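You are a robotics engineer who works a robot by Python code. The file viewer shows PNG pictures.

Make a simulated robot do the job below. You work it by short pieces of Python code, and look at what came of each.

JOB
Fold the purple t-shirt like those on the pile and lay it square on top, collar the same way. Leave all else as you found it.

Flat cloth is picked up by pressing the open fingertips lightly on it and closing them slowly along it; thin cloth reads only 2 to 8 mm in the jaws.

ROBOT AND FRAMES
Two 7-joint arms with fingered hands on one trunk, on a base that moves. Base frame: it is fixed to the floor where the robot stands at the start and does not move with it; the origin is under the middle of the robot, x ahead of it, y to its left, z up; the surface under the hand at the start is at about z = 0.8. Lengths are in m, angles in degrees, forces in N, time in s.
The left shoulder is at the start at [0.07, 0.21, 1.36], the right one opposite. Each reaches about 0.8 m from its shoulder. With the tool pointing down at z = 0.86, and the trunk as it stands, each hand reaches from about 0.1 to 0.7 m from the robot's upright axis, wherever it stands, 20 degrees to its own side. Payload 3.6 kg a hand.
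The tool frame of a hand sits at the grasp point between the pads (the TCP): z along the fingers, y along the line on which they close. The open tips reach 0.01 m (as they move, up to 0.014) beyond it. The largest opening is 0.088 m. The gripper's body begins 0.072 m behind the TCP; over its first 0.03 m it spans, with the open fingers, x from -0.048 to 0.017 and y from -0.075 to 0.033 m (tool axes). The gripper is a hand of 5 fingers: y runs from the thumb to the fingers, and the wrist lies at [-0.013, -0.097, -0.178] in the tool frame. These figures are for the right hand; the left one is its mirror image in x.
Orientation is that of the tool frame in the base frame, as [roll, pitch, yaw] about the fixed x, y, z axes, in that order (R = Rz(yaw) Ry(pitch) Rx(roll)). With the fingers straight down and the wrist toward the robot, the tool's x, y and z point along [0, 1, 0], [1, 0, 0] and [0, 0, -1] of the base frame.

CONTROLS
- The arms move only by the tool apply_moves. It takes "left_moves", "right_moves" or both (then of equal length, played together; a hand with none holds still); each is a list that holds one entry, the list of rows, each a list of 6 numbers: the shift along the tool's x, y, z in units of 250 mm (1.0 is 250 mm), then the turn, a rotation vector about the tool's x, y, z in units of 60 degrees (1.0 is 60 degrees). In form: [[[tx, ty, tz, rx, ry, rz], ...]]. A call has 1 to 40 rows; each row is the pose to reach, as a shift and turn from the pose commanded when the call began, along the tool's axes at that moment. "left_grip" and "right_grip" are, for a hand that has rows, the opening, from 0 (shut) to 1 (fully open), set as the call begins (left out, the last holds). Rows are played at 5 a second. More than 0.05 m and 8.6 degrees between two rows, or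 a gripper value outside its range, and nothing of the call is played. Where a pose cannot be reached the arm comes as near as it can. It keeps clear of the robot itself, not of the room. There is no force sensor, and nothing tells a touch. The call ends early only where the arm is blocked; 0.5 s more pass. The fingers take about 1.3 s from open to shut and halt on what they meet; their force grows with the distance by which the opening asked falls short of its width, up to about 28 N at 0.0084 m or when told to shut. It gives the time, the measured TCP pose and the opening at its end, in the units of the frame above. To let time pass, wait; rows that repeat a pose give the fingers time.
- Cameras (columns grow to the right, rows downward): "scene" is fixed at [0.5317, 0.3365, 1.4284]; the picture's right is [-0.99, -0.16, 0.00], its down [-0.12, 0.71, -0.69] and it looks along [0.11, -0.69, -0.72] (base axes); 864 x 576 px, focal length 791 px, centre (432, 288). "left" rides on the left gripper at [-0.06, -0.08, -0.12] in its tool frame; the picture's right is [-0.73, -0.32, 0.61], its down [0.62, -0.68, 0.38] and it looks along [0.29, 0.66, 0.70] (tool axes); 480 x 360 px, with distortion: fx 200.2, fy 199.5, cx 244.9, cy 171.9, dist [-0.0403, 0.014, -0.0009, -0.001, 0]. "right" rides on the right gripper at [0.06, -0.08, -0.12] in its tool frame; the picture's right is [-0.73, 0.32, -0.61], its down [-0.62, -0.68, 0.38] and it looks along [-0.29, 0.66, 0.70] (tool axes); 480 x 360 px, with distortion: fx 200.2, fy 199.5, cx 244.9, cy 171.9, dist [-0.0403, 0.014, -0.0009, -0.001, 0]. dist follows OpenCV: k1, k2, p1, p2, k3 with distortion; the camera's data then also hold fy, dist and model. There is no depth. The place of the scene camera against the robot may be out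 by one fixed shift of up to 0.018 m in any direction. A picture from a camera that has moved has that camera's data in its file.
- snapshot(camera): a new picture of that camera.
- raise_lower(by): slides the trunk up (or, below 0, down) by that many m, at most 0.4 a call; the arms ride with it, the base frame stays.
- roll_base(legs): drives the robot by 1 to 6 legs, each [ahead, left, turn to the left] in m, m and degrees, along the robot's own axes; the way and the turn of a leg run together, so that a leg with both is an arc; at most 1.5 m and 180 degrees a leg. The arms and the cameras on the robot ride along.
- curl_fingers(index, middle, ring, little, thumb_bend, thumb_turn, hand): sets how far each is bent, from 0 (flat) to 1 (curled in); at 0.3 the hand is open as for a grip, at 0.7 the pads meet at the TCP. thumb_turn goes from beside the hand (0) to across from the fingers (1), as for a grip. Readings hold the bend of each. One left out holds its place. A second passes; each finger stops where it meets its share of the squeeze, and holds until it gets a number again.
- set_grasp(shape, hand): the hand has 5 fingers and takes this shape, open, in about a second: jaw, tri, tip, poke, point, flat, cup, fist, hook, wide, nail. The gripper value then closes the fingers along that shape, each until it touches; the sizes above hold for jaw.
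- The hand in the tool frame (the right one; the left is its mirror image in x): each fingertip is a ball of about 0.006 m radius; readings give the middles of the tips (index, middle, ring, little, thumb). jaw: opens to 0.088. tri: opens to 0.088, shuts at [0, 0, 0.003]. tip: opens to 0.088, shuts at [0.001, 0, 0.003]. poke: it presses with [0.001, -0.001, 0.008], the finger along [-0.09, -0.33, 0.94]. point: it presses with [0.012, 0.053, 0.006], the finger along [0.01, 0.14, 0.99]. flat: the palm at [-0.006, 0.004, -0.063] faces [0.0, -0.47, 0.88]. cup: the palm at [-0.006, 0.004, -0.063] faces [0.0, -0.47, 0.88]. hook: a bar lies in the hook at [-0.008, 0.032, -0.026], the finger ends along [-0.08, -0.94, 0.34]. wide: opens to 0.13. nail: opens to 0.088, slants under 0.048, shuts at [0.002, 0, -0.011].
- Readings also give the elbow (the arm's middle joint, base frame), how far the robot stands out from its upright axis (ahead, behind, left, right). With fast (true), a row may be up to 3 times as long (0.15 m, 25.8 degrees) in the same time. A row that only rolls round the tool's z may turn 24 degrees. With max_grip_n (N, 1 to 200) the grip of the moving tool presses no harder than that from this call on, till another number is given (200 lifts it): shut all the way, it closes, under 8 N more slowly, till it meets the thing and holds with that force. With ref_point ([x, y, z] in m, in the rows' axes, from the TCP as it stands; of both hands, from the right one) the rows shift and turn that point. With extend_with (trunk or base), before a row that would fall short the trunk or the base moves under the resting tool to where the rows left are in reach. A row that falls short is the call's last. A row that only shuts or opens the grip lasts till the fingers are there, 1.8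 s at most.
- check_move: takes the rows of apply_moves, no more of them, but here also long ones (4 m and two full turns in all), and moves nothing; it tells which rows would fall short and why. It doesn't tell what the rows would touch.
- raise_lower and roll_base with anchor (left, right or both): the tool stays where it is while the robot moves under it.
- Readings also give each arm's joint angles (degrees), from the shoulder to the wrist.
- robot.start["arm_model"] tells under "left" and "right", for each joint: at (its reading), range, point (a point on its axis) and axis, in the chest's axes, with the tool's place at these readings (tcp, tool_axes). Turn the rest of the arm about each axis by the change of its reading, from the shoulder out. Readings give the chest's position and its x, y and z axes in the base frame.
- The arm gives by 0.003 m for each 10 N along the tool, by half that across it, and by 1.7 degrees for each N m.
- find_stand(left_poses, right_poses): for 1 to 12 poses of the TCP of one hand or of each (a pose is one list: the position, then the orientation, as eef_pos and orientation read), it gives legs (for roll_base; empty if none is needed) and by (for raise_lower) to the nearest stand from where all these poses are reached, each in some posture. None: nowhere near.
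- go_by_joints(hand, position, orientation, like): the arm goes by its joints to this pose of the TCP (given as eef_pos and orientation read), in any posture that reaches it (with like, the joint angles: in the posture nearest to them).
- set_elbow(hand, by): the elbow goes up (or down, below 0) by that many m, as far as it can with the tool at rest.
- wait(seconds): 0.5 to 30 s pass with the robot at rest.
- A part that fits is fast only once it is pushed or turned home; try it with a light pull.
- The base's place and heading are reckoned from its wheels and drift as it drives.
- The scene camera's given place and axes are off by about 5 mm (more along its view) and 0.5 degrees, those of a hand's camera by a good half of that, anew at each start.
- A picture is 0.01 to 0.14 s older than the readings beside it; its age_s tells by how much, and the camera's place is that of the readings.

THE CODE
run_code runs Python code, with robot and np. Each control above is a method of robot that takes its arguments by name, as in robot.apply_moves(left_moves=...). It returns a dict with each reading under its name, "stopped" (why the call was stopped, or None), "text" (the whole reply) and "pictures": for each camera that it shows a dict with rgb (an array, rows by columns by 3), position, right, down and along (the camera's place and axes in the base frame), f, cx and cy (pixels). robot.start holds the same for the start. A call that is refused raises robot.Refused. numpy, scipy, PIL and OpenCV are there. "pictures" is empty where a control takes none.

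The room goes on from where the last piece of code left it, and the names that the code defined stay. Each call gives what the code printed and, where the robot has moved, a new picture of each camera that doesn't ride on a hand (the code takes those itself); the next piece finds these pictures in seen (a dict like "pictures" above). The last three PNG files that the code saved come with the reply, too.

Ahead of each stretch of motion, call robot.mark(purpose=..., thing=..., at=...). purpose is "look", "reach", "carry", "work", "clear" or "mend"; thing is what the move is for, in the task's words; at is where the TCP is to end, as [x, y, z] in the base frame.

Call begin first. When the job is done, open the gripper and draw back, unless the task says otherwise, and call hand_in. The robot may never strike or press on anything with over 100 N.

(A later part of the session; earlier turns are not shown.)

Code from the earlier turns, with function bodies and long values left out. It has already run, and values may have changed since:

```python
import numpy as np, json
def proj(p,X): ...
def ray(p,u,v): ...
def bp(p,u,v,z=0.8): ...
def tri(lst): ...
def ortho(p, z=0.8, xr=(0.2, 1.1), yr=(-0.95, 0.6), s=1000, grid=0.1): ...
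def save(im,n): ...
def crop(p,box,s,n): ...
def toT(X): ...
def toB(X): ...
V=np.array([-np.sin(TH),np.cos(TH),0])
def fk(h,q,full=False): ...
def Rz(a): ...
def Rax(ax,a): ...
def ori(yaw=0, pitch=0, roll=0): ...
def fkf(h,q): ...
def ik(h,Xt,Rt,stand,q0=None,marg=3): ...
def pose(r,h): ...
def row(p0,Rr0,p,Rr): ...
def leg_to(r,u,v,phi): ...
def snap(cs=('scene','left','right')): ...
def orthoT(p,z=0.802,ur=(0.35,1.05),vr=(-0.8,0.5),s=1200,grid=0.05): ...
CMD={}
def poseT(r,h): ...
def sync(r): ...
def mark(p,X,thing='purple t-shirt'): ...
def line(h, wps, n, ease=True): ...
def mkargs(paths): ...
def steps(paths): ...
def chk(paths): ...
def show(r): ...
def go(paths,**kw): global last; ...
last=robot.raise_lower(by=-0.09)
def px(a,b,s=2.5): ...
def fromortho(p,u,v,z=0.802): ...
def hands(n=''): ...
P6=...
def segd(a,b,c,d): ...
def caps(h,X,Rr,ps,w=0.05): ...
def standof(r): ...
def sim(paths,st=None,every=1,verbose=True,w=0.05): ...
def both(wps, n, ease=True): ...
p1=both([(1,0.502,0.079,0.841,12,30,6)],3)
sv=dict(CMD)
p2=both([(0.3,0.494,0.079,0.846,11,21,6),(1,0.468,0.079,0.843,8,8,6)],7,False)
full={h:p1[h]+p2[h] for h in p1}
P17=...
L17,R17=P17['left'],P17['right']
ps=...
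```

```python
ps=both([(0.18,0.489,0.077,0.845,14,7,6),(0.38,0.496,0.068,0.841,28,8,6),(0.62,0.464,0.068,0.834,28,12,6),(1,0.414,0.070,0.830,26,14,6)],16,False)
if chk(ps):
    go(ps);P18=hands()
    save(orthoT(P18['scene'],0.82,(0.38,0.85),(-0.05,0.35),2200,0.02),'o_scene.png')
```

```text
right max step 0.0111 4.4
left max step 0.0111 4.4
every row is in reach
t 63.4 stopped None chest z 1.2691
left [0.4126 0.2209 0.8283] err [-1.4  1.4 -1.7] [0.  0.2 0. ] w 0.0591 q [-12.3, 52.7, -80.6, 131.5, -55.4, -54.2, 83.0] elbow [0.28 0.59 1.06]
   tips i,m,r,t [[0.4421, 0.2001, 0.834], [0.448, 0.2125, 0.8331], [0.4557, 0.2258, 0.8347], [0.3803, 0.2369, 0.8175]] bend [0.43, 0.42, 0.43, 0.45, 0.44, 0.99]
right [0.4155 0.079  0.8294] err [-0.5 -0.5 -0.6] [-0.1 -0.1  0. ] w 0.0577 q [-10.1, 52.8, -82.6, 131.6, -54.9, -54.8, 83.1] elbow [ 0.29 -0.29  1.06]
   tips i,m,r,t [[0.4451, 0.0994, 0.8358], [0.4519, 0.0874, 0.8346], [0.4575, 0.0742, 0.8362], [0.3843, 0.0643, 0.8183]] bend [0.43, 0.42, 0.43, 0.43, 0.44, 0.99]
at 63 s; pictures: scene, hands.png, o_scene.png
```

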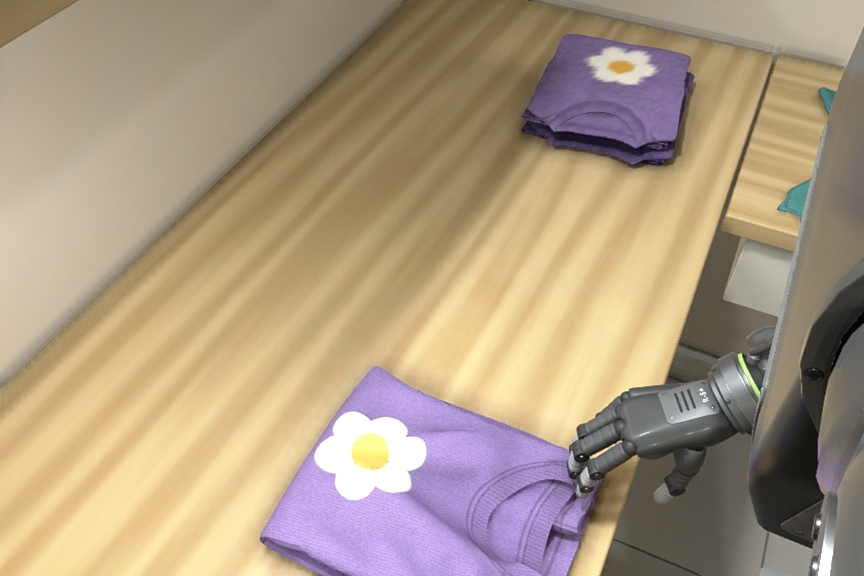

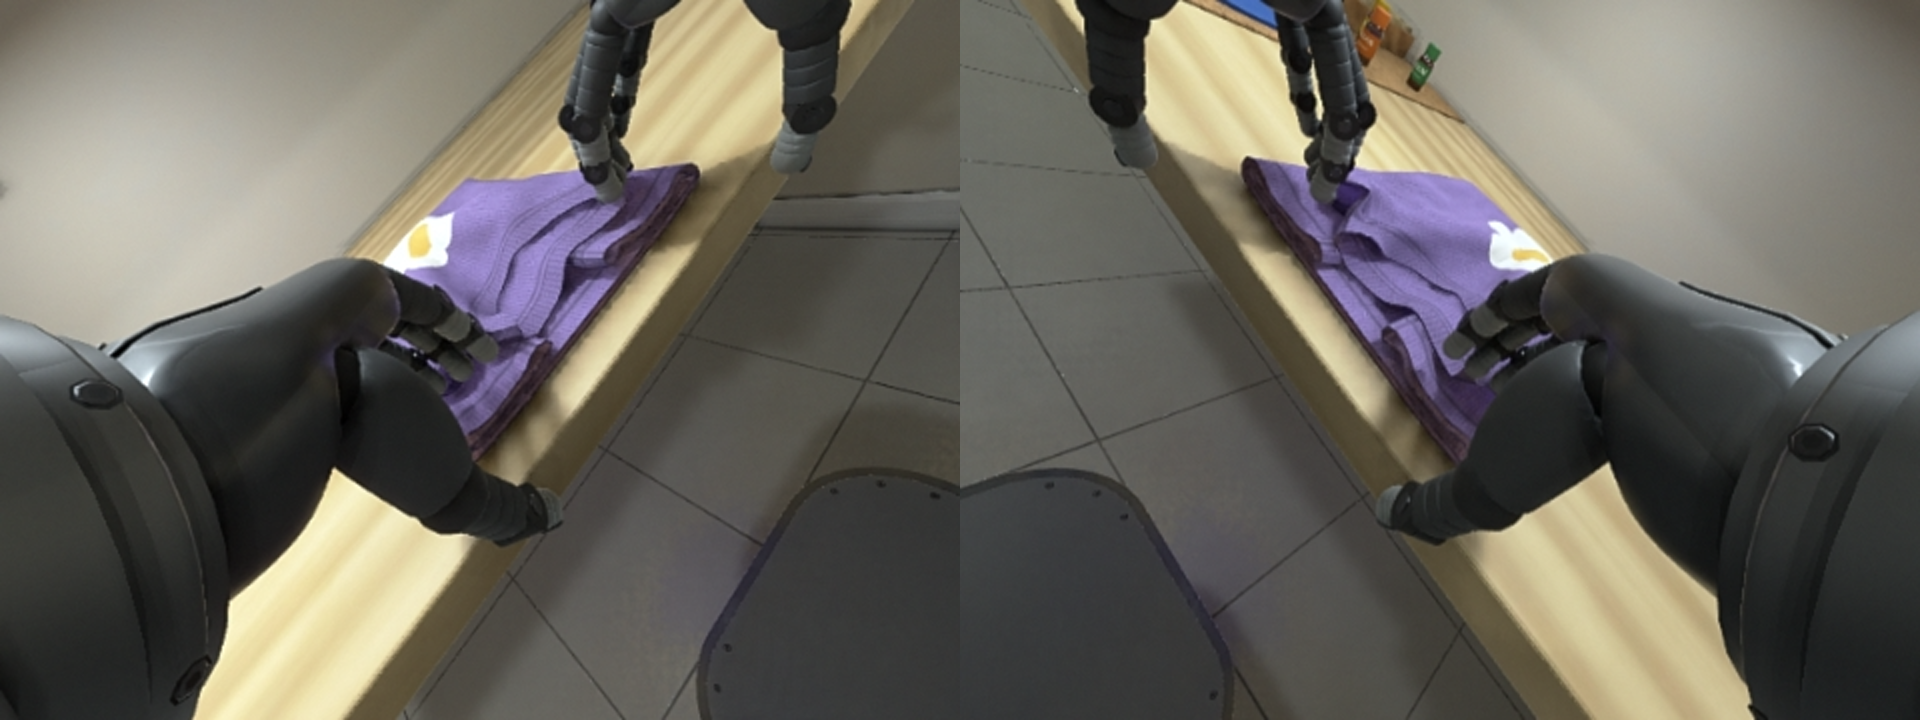

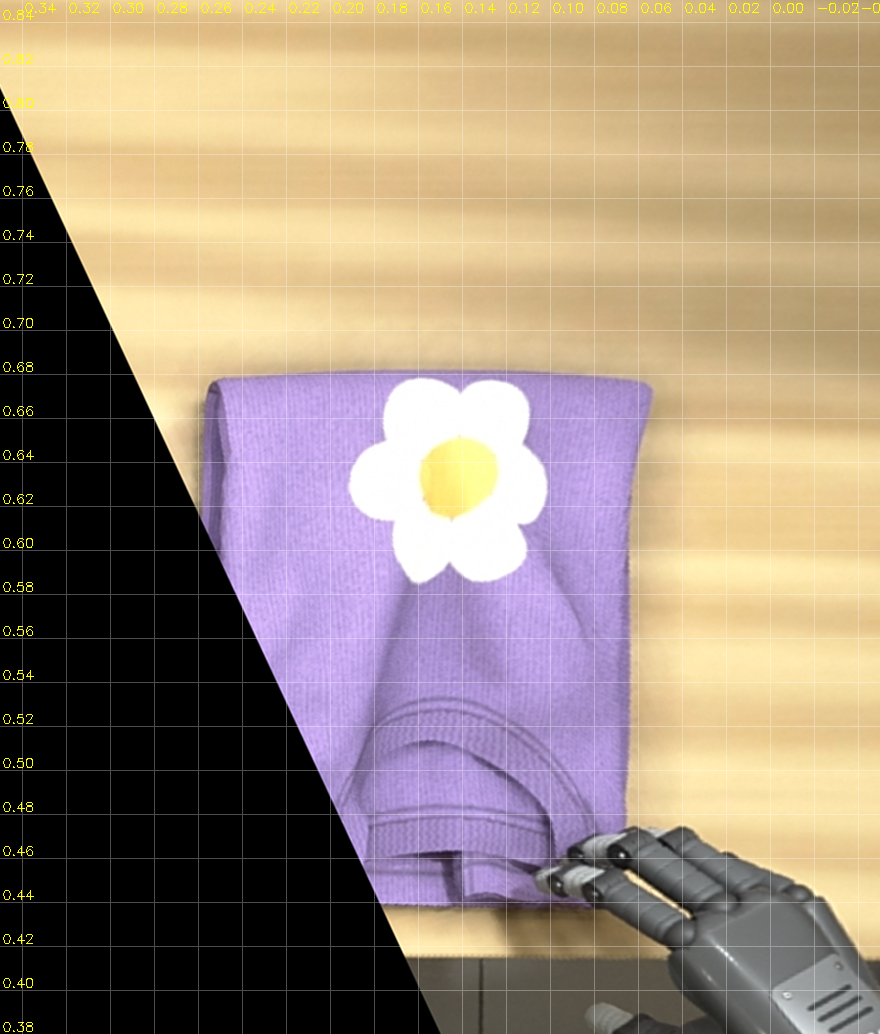

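```python
crop(P18['left'],(180,60,380,250),6,'c2.png')
crop(P18['right'],(110,50,310,250),6,'c3.png')
L18,R18=P18['left'],P18['right']
print('hem R',toT(bp(L18,697/2,180/2,0.805)).round(4),'hem L',toT(bp(R18,(1245-960)/2,180/2,0.805)).round(4))
print('hem R base',toT(bp(L18,640/2,255/2,0.803)).round(4),toT(bp(R18,(1330-960)/2,295/2,0.803)).round(4))
print('table edge',toT(bp(L18,600/2,375/2,0.80)).round(4),toT(bp(R18,(1300-960)/2,345/2,0.80)).round(4))
# base outline
for z in (0.25,0.3,0.35,0.4): print(z,[toT(bp(L18,a/2,b/2,z)).round(3)[:2].tolist() for a,b in [(698,680),(740,570),(800,490),(870,467),(958,490)]],[toT(bp(R18,(a-960)/2,b/2,z)).round(3)[:2].tolist() for a,b in [(1232,680),(1140,500),(1060,468),(962,490)]])
print(tri([(L18,880/2,484/2),(R18,(1213-960)/2,695/2)]))
print(standof(last),last['stands out'])
# side counter from earlier pictures
L6=P6['left']
print('drawer',[toT(L6['position']+ray(L6,a/2,b/2)*(-0.35-toT(L6['position'])[1])/(ray(L6,a/2,b/2)@V)).round(3) for a,b in [(655,290),(958,60),(775,148),(885,65)]])
print('shelf end',[toT(L6['position']+ray(L6,a/2,b/2)*(1.25-L6['position'][2])/(ray(L6,a/2,b/2)[2])).round(3) for a,b in [(173,150),(90,283)]])
```

```text
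hem R [0.4315 0.0584 0.805 ] hem L [0.4376 0.244  0.805 ]
hem R base [0.4333 0.1116 0.803 ] [0.4377 0.1626 0.803 ]
table edge [0.4101 0.1787 0.8   ] [0.4066 0.142  0.8   ]
0.25 [[0.46, 0.308], [0.484, 0.162], [0.473, 0.021], [0.421, -0.05], [0.346, -0.062]] [[0.461, -0.001], [0.476, 0.265], [0.421, 0.352], [0.342, 0.37]]
0.3 [[0.448, 0.302], [0.47, 0.167], [0.46, 0.036], [0.412, -0.029], [0.342, -0.041]] [[0.449, 0.005], [0.463, 0.251], [0.412, 0.332], [0.339, 0.348]]
0.35 [[0.436, 0.296], [0.456, 0.172], [0.447, 0.051], [0.403, -0.009], [0.338, -0.02]] [[0.437, 0.01], [0.45, 0.237], [0.403, 0.311], [0.335, 0.326]]
0.4 [[0.424, 0.29], [0.442, 0.176], [0.434, 0.066], [0.393, 0.011], [0.335, 0.001]] [[0.425, 0.016], [0.437, 0.223], [0.394, 0.291], [0.332, 0.305]]
(array([ 0.38522249, -0.08741123,  0.39668674]), [np.float64(0.0133), np.float64(0.0133)])
(np.float64(0.25288097117640185), np.float64(0.15023469777944057), np.float64(-0.40000000000000213), np.float64(1.2691)) [0.267, 0.267, 0.503, 0.502]
drawer [array([ 0.375, -0.35 ,  0.663]), array([-0.02 , -0.35 ,  0.663]), array([ 0.163, -0.35 ,  0.716]), array([ 0.033, -0.35 ,  0.711])]
shelf end [array([ 0.733, -0.316,  1.25 ]), array([ 1.006, -0.312,  1.25 ])]
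at 63 s; pictures: c2.png, c3.png
```

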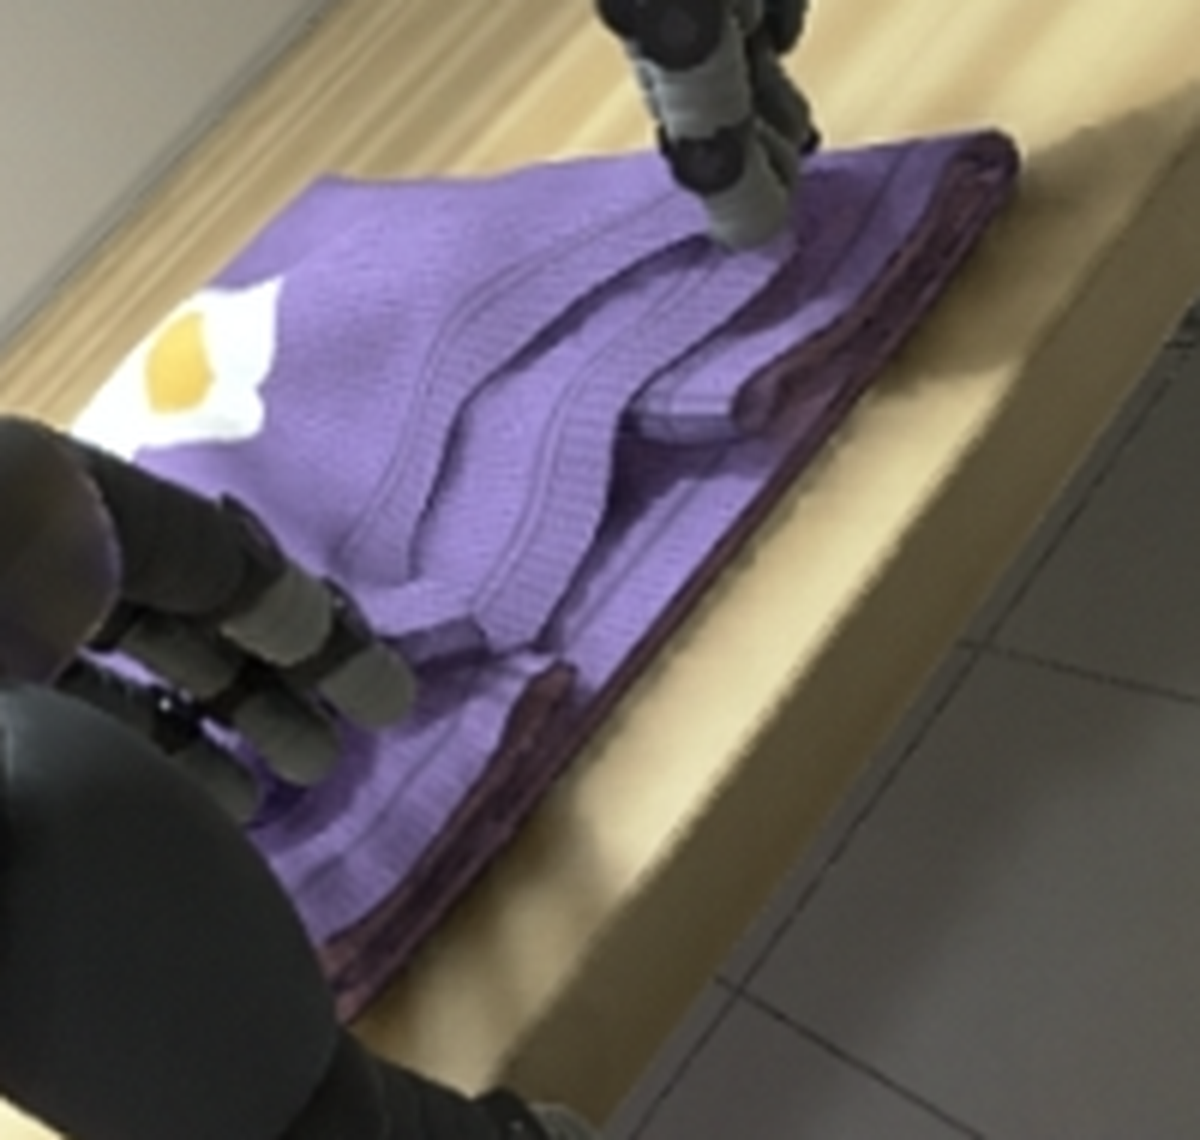

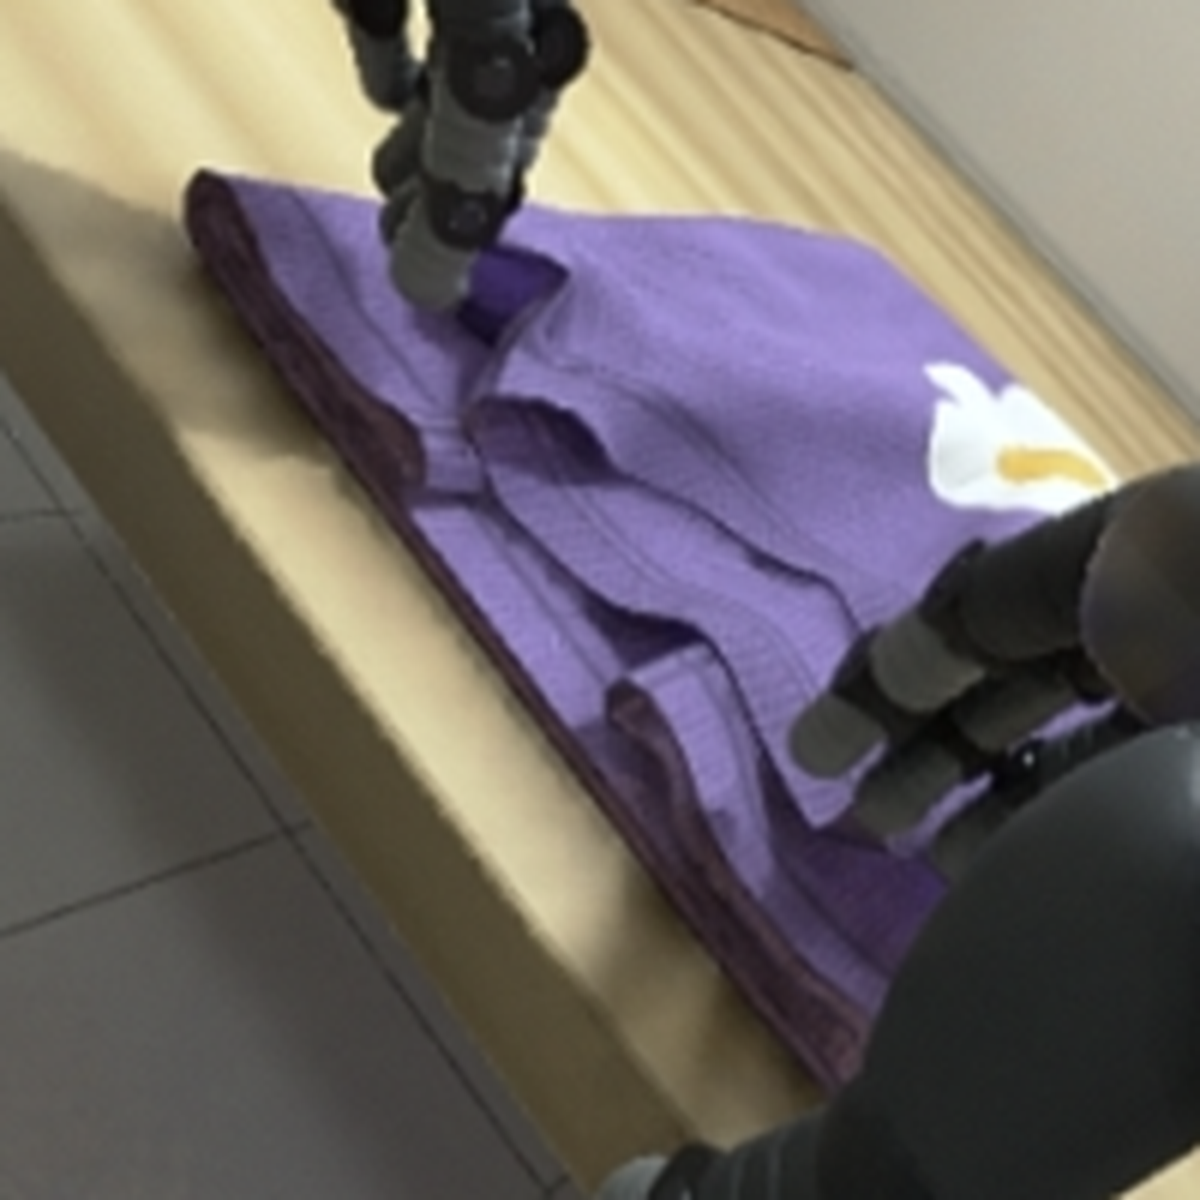

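```python
pg=both([(0.25,0.424,0.072,0.852,21,12,6),(0.55,0.458,0.075,0.848,10,7,6),(0.82,0.459,0.075,0.820,8,6,6),(1,0.459,0.075,0.8095,8,6,6)],14,False)
sim(pg,w=0.06)
if chk(pg):
    mark('reach',[0.46,0.075,0.81])
    go(pg,left_grip=0.062/0.088,right_grip=0.062/0.088);P19=hands()
```

```text
clearance 74 77 80 76 66 57 47 39 37 35 33 32 32 32
right max step 0.011 2.9
left max step 0.011 2.9
every row is in reach
t 66.8 stopped None chest z 1.2701
left [0.459  0.2238 0.8126] err [-0.  -0.7  3.1] [0.1 0.  0.1] w 0.0599 q [-13.3, 42.9, -70.1, 129.6, -40.1, -66.7, 79.9] elbow [0.28 0.55 1.03]
   tips i,m,r,t [[0.4951, 0.2139, 0.8141], [0.4979, 0.2271, 0.8119], [0.499, 0.2418, 0.814], [0.4221, 0.2292, 0.8069]] bend [0.42, 0.41, 0.42, 0.42, 0.44, 0.99]
right [0.4584 0.0746 0.8129] err [-2.6  0.1  3.4] [ 0.2 -0.   0.2] w 0.0607 q [-11.8, 43.9, -71.5, 129.7, -39.8, -66.3, 80.9] elbow [ 0.28 -0.25  1.03]
   tips i,m,r,t [[0.494, 0.0852, 0.8125], [0.4966, 0.0722, 0.8128], [0.4981, 0.0572, 0.8139], [0.4219, 0.0692, 0.8068]] bend [0.42, 0.42, 0.42, 0.43, 0.44, 0.99]
at 67 s; pictures: scene, hands.png
```

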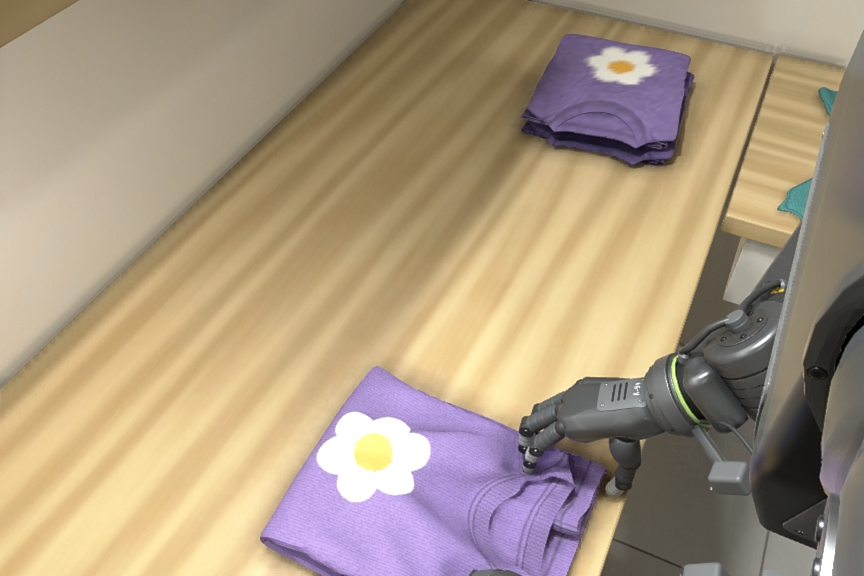

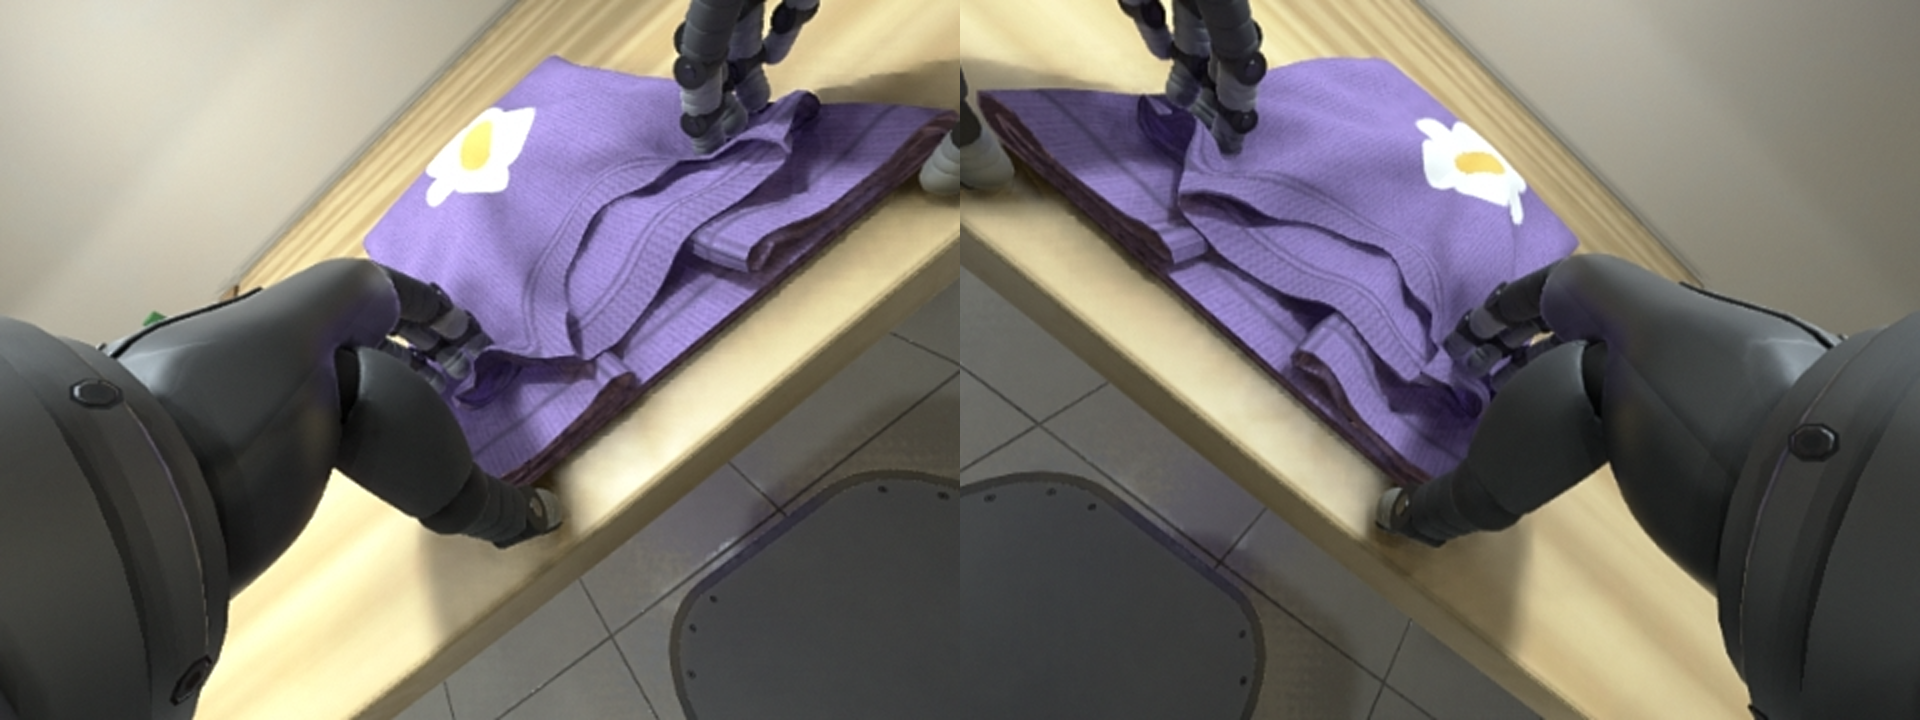

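```python
pc=both([(1,0.486,0.0735,0.8095,8,14,6)],7,False)
if chk(pc):
    go(pc,left_grip=0,right_grip=0,max_grip_n=7.5);P20=hands()
```

```text
right max step 0.0039 1.1
left max step 0.0039 1.1
every row is in reach
t 69.0 stopped None chest z 1.2712
left [0.4831 0.2207 0.8164] err [-2.9 -2.3  6.9] [0.  1.4 0. ] w 0.0464 q [-12.7, 42.1, -69.0, 127.0, -46.2, -63.2, 82.9] elbow [0.28 0.54 1.03]
   tips i,m,r,t [[0.4883, 0.2142, 0.8151], [0.496, 0.2277, 0.8149], [0.4939, 0.2417, 0.8154], [0.4286, 0.2285, 0.8054]] bend [0.7, 0.66, 0.68, 0.68, 0.28, 0.97]
right [0.481  0.0748 0.8172] err [-7.  -1.2  7.7] [-0.   2.  -0.1] w 0.0414 q [-11.5, 43.3, -70.3, 127.7, -45.4, -63.8, 83.4] elbow [ 0.29 -0.25  1.03]
   tips i,m,r,t [[0.4959, 0.0818, 0.8179], [0.4976, 0.0688, 0.8165], [0.4918, 0.0539, 0.8151], [0.4417, 0.0716, 0.8058]] bend [0.62, 0.62, 0.69, 0.69, 0.43, 0.98]
at 70 s; pictures: scene, hands.png
```

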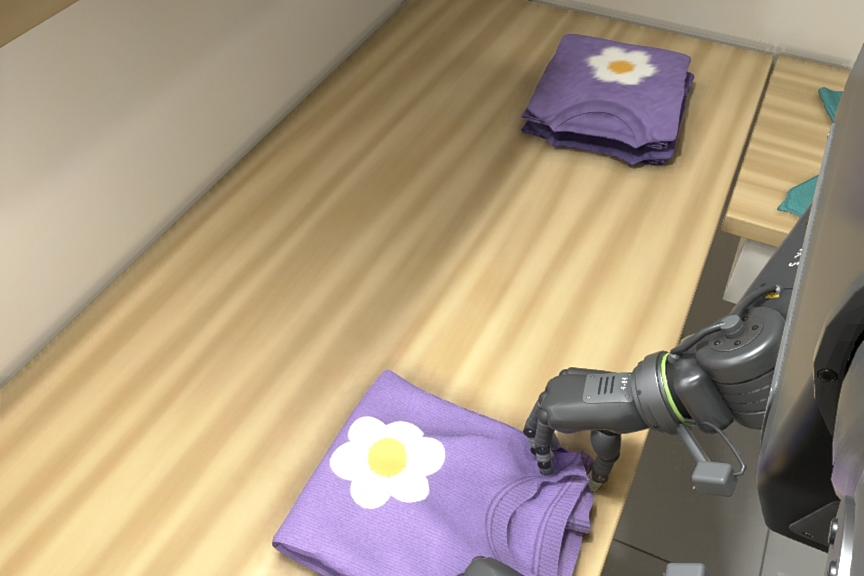

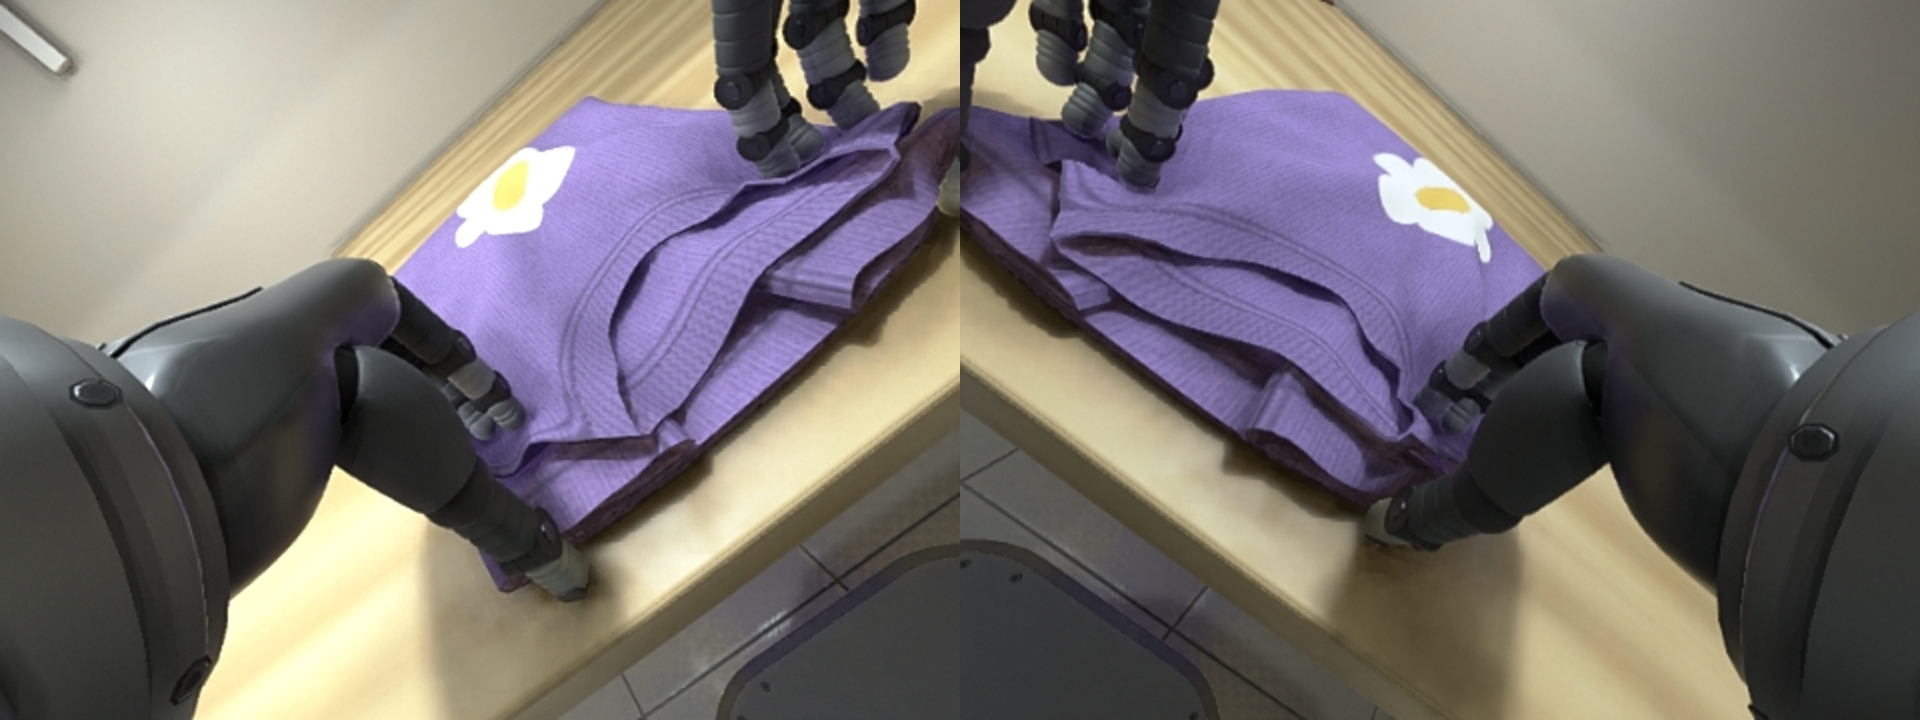

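```python
mark('mend',[0.485,0.076,0.811])
pc=both([(0.25,0.485,0.0735,0.8135,8,6.5,6),(1,0.485,0.0735,0.811,8,6,6)],8,False)
if chk(pc):
    go(pc,left_grip=0,right_grip=0,max_grip_n=12);P21=hands()
```

```text
right max step 0.0027 3.8
left max step 0.0027 3.8
every row is in reach
t 73.0 stopped None chest z 1.2708
left [0.4851 0.2233 0.8151] err [0.1 0.3 4.1] [-0.1 -0.2 -0.2] w 0.0329 q [-10.5, 42.1, -67.8, 129.1, -35.4, -65.9, 77.4] elbow [0.29 0.55 1.03]
   tips i,m,r,t [[0.4766, 0.2199, 0.8155], [0.4824, 0.2324, 0.8126], [0.4866, 0.2463, 0.8131], [0.4551, 0.2265, 0.807]] bend [0.74, 0.73, 0.72, 0.72, 0.32, 0.99]
right [0.4862 0.0755 0.816 ] err [-0.8 -0.5  5. ] [-0.1 -0.2 -0.2] w 0.0031 q [-9.1, 42.5, -69.0, 129.4, -35.0, -66.9, 77.8] elbow [ 0.29 -0.25  1.03]
   tips i,m,r,t [[0.4797, 0.0805, 0.8157], [0.4832, 0.0668, 0.8126], [0.4871, 0.0522, 0.8135], [0.462, 0.0751, 0.8117]] bend [0.73, 0.73, 0.72, 0.72, 0.55, 0.98]
at 73 s; pictures: scene, hands.png
```

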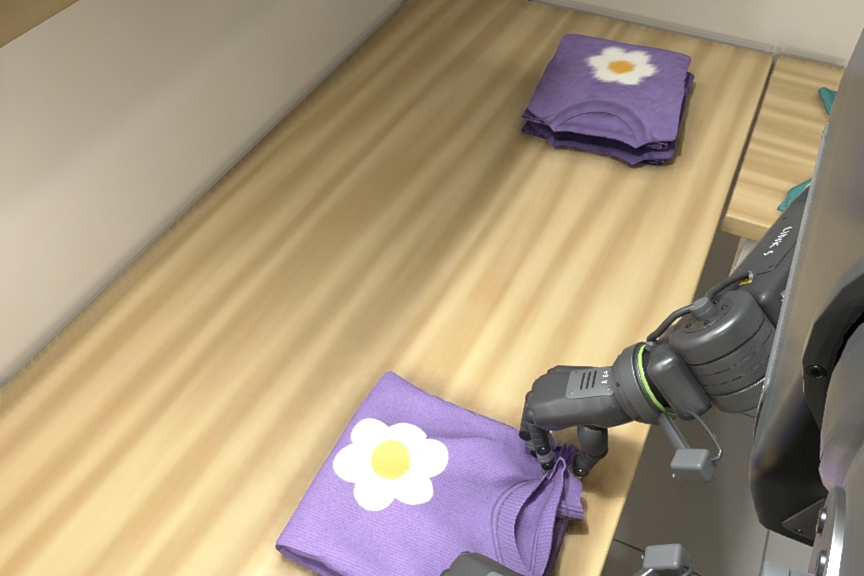

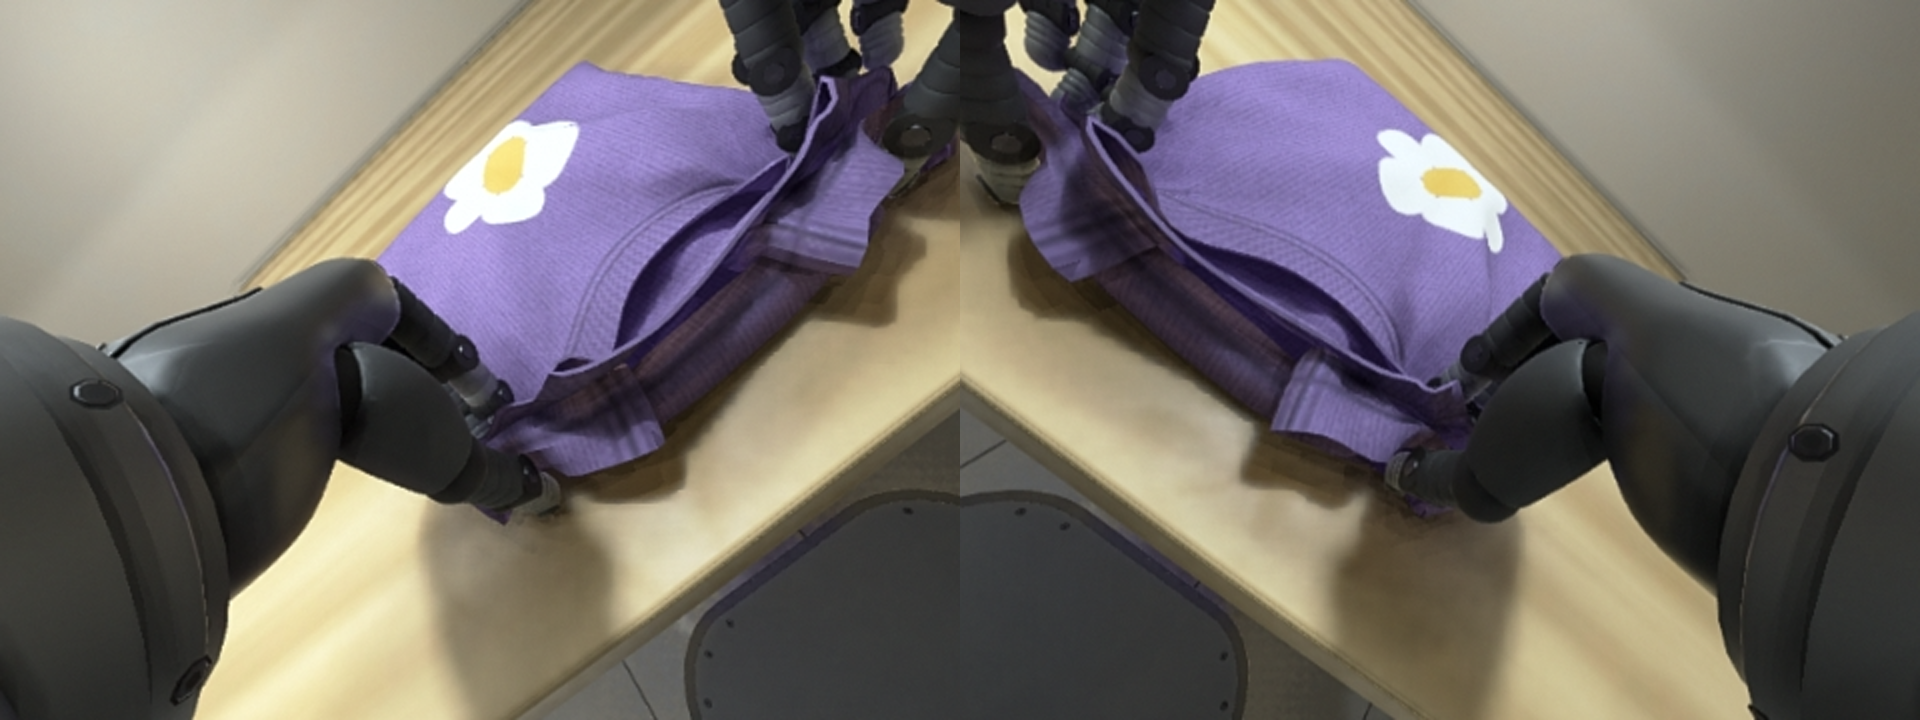

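```python
crop(P21['left'],(200,20,480,280),5,'c2.png')
crop(P21['right'],(0,20,290,280),5,'c3.png')
crop(P21['scene'],(450,400,650,576),6,'c1.png')
print(last['left_fingertips'],last['right_fingertips'])
```

```text
[[-0.0047, -0.0078, -0.0008], [0.0088, -0.0042, 0.0011], [0.023, -0.002, -0.0006], [0.0362, 0.0003, -0.0107], [-0.0006, -0.0308, 0.0049]] [[0.0059, -0.0058, 0.0003], [-0.0085, -0.0045, 0.0021], [-0.0233, -0.0025, -0.0001], [-0.036, 0.0001, -0.0096], [0.0027, -0.0244, 0.002]]
at 73 s; pictures: c2.png, c3.png, c1.png
```

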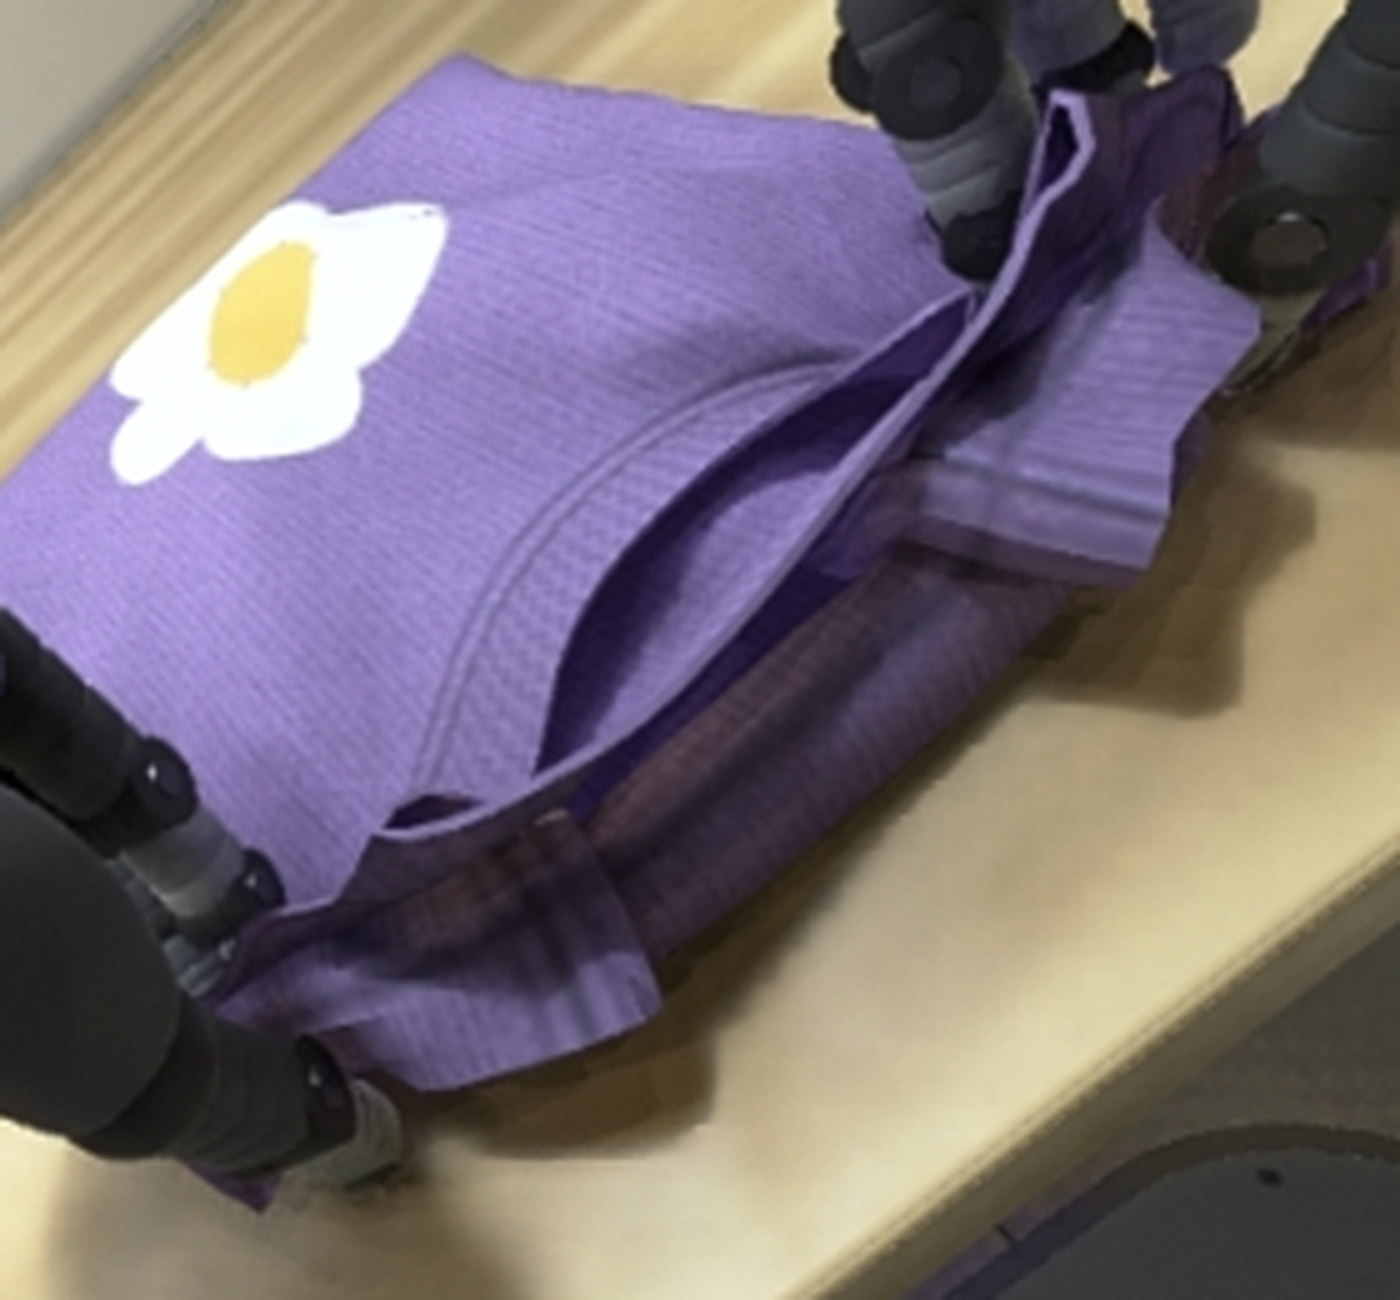

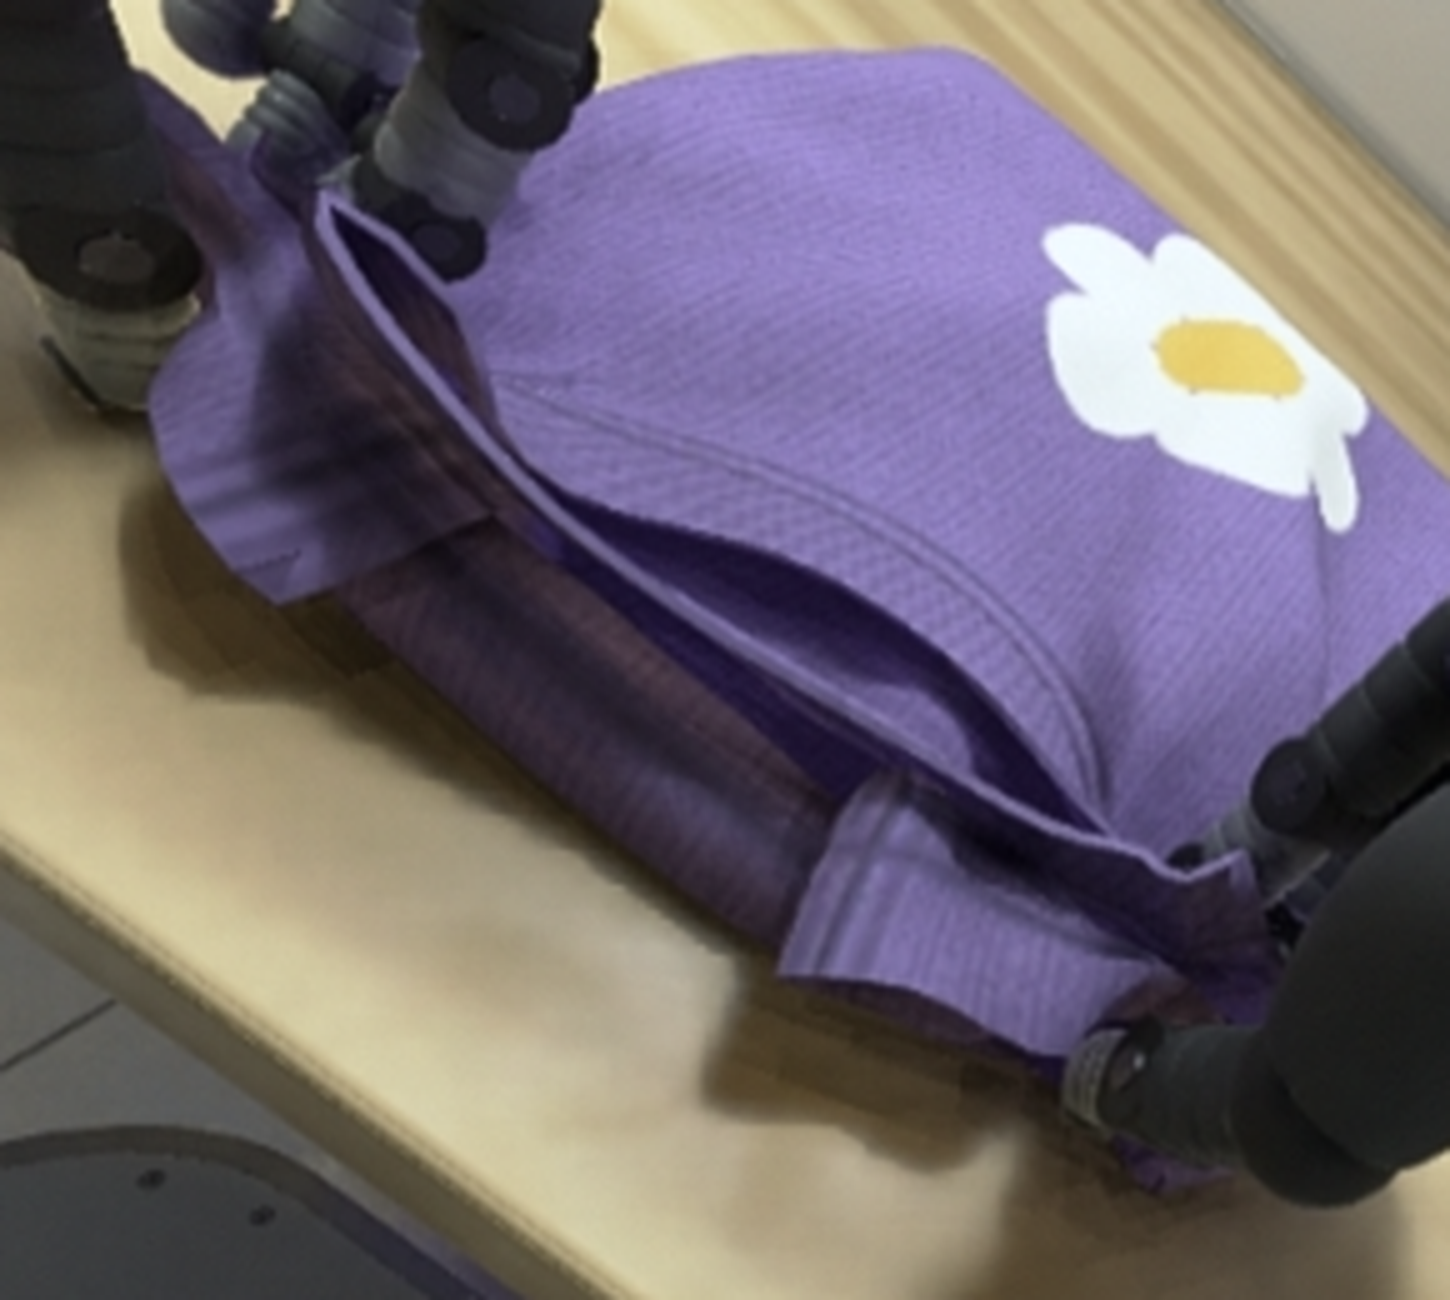

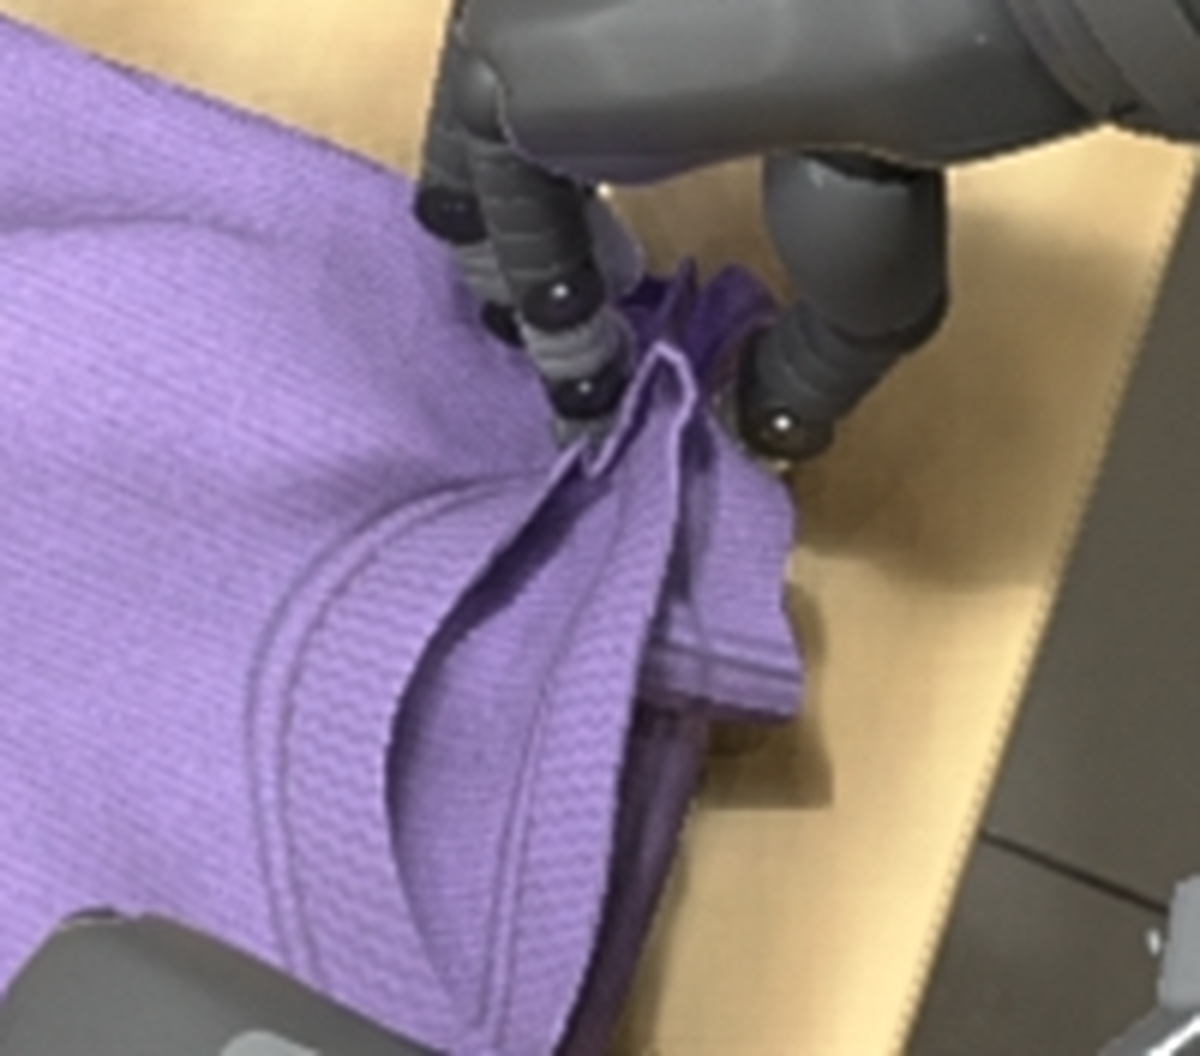

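```python
mark('carry',[0.59,-0.43,0.87])
pc=both([(0.4,0.485,0.0735,0.8185,8,7,6),(0.6,0.487,0.0735,0.832,8,9,6),(1,0.505,0.074,0.885,9,18,6)],11,False)
if chk(pc):
    go(pc,left_grip=0,right_grip=0,max_grip_n=20);P22=hands()
    print(last['left_fingertips'],last['right_fingertips'])
```

```text
right max step 0.0162 2.1
left max step 0.0162 2.1
every row is in reach
t 75.9 stopped None chest z 1.2695
left [0.5064 0.224  0.8833] err [ 1.4  0.5 -1.7] [-0.3 -0.2  0.1] w 0.0032 q [-11.7, 45.6, -68.2, 139.0, -46.8, -67.4, 77.3] elbow [0.29 0.56 1.04]
   tips i,m,r,t [[0.5026, 0.221, 0.8824], [0.5062, 0.2324, 0.8789], [0.5086, 0.2468, 0.8808], [0.4864, 0.2246, 0.8752]] bend [0.72, 0.72, 0.72, 0.72, 0.55, 0.99]
right [0.5067 0.0733 0.8838] err [-0.3 -2.2 -1.2] [ 0.2  0.2 -0.1] w 0.0024 q [-10.1, 46.3, -69.3, 139.2, -45.7, -67.9, 77.6] elbow [ 0.29 -0.26  1.04]
   tips i,m,r,t [[0.5037, 0.0776, 0.8827], [0.5069, 0.0662, 0.8801], [0.5093, 0.0508, 0.8809], [0.4866, 0.073, 0.8756]] bend [0.72, 0.72, 0.72, 0.72, 0.55, 0.99]
[[-0.0035, -0.0034, 0.0002], [0.0086, -0.0028, 0.0028], [0.023, -0.002, -0.0006], [0.0362, 0.0003, -0.0107], [-0.0023, -0.0214, 0.0017]] [[0.0046, -0.0025, 0.0009], [-0.0074, -0.0019, 0.0025], [-0.0228, -0.0017, 0.0], [-0.036, 0.0001, -0.0096], [0.0025, -0.0214, 0.002]]
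at 76 s; pictures: scene, hands.png
```

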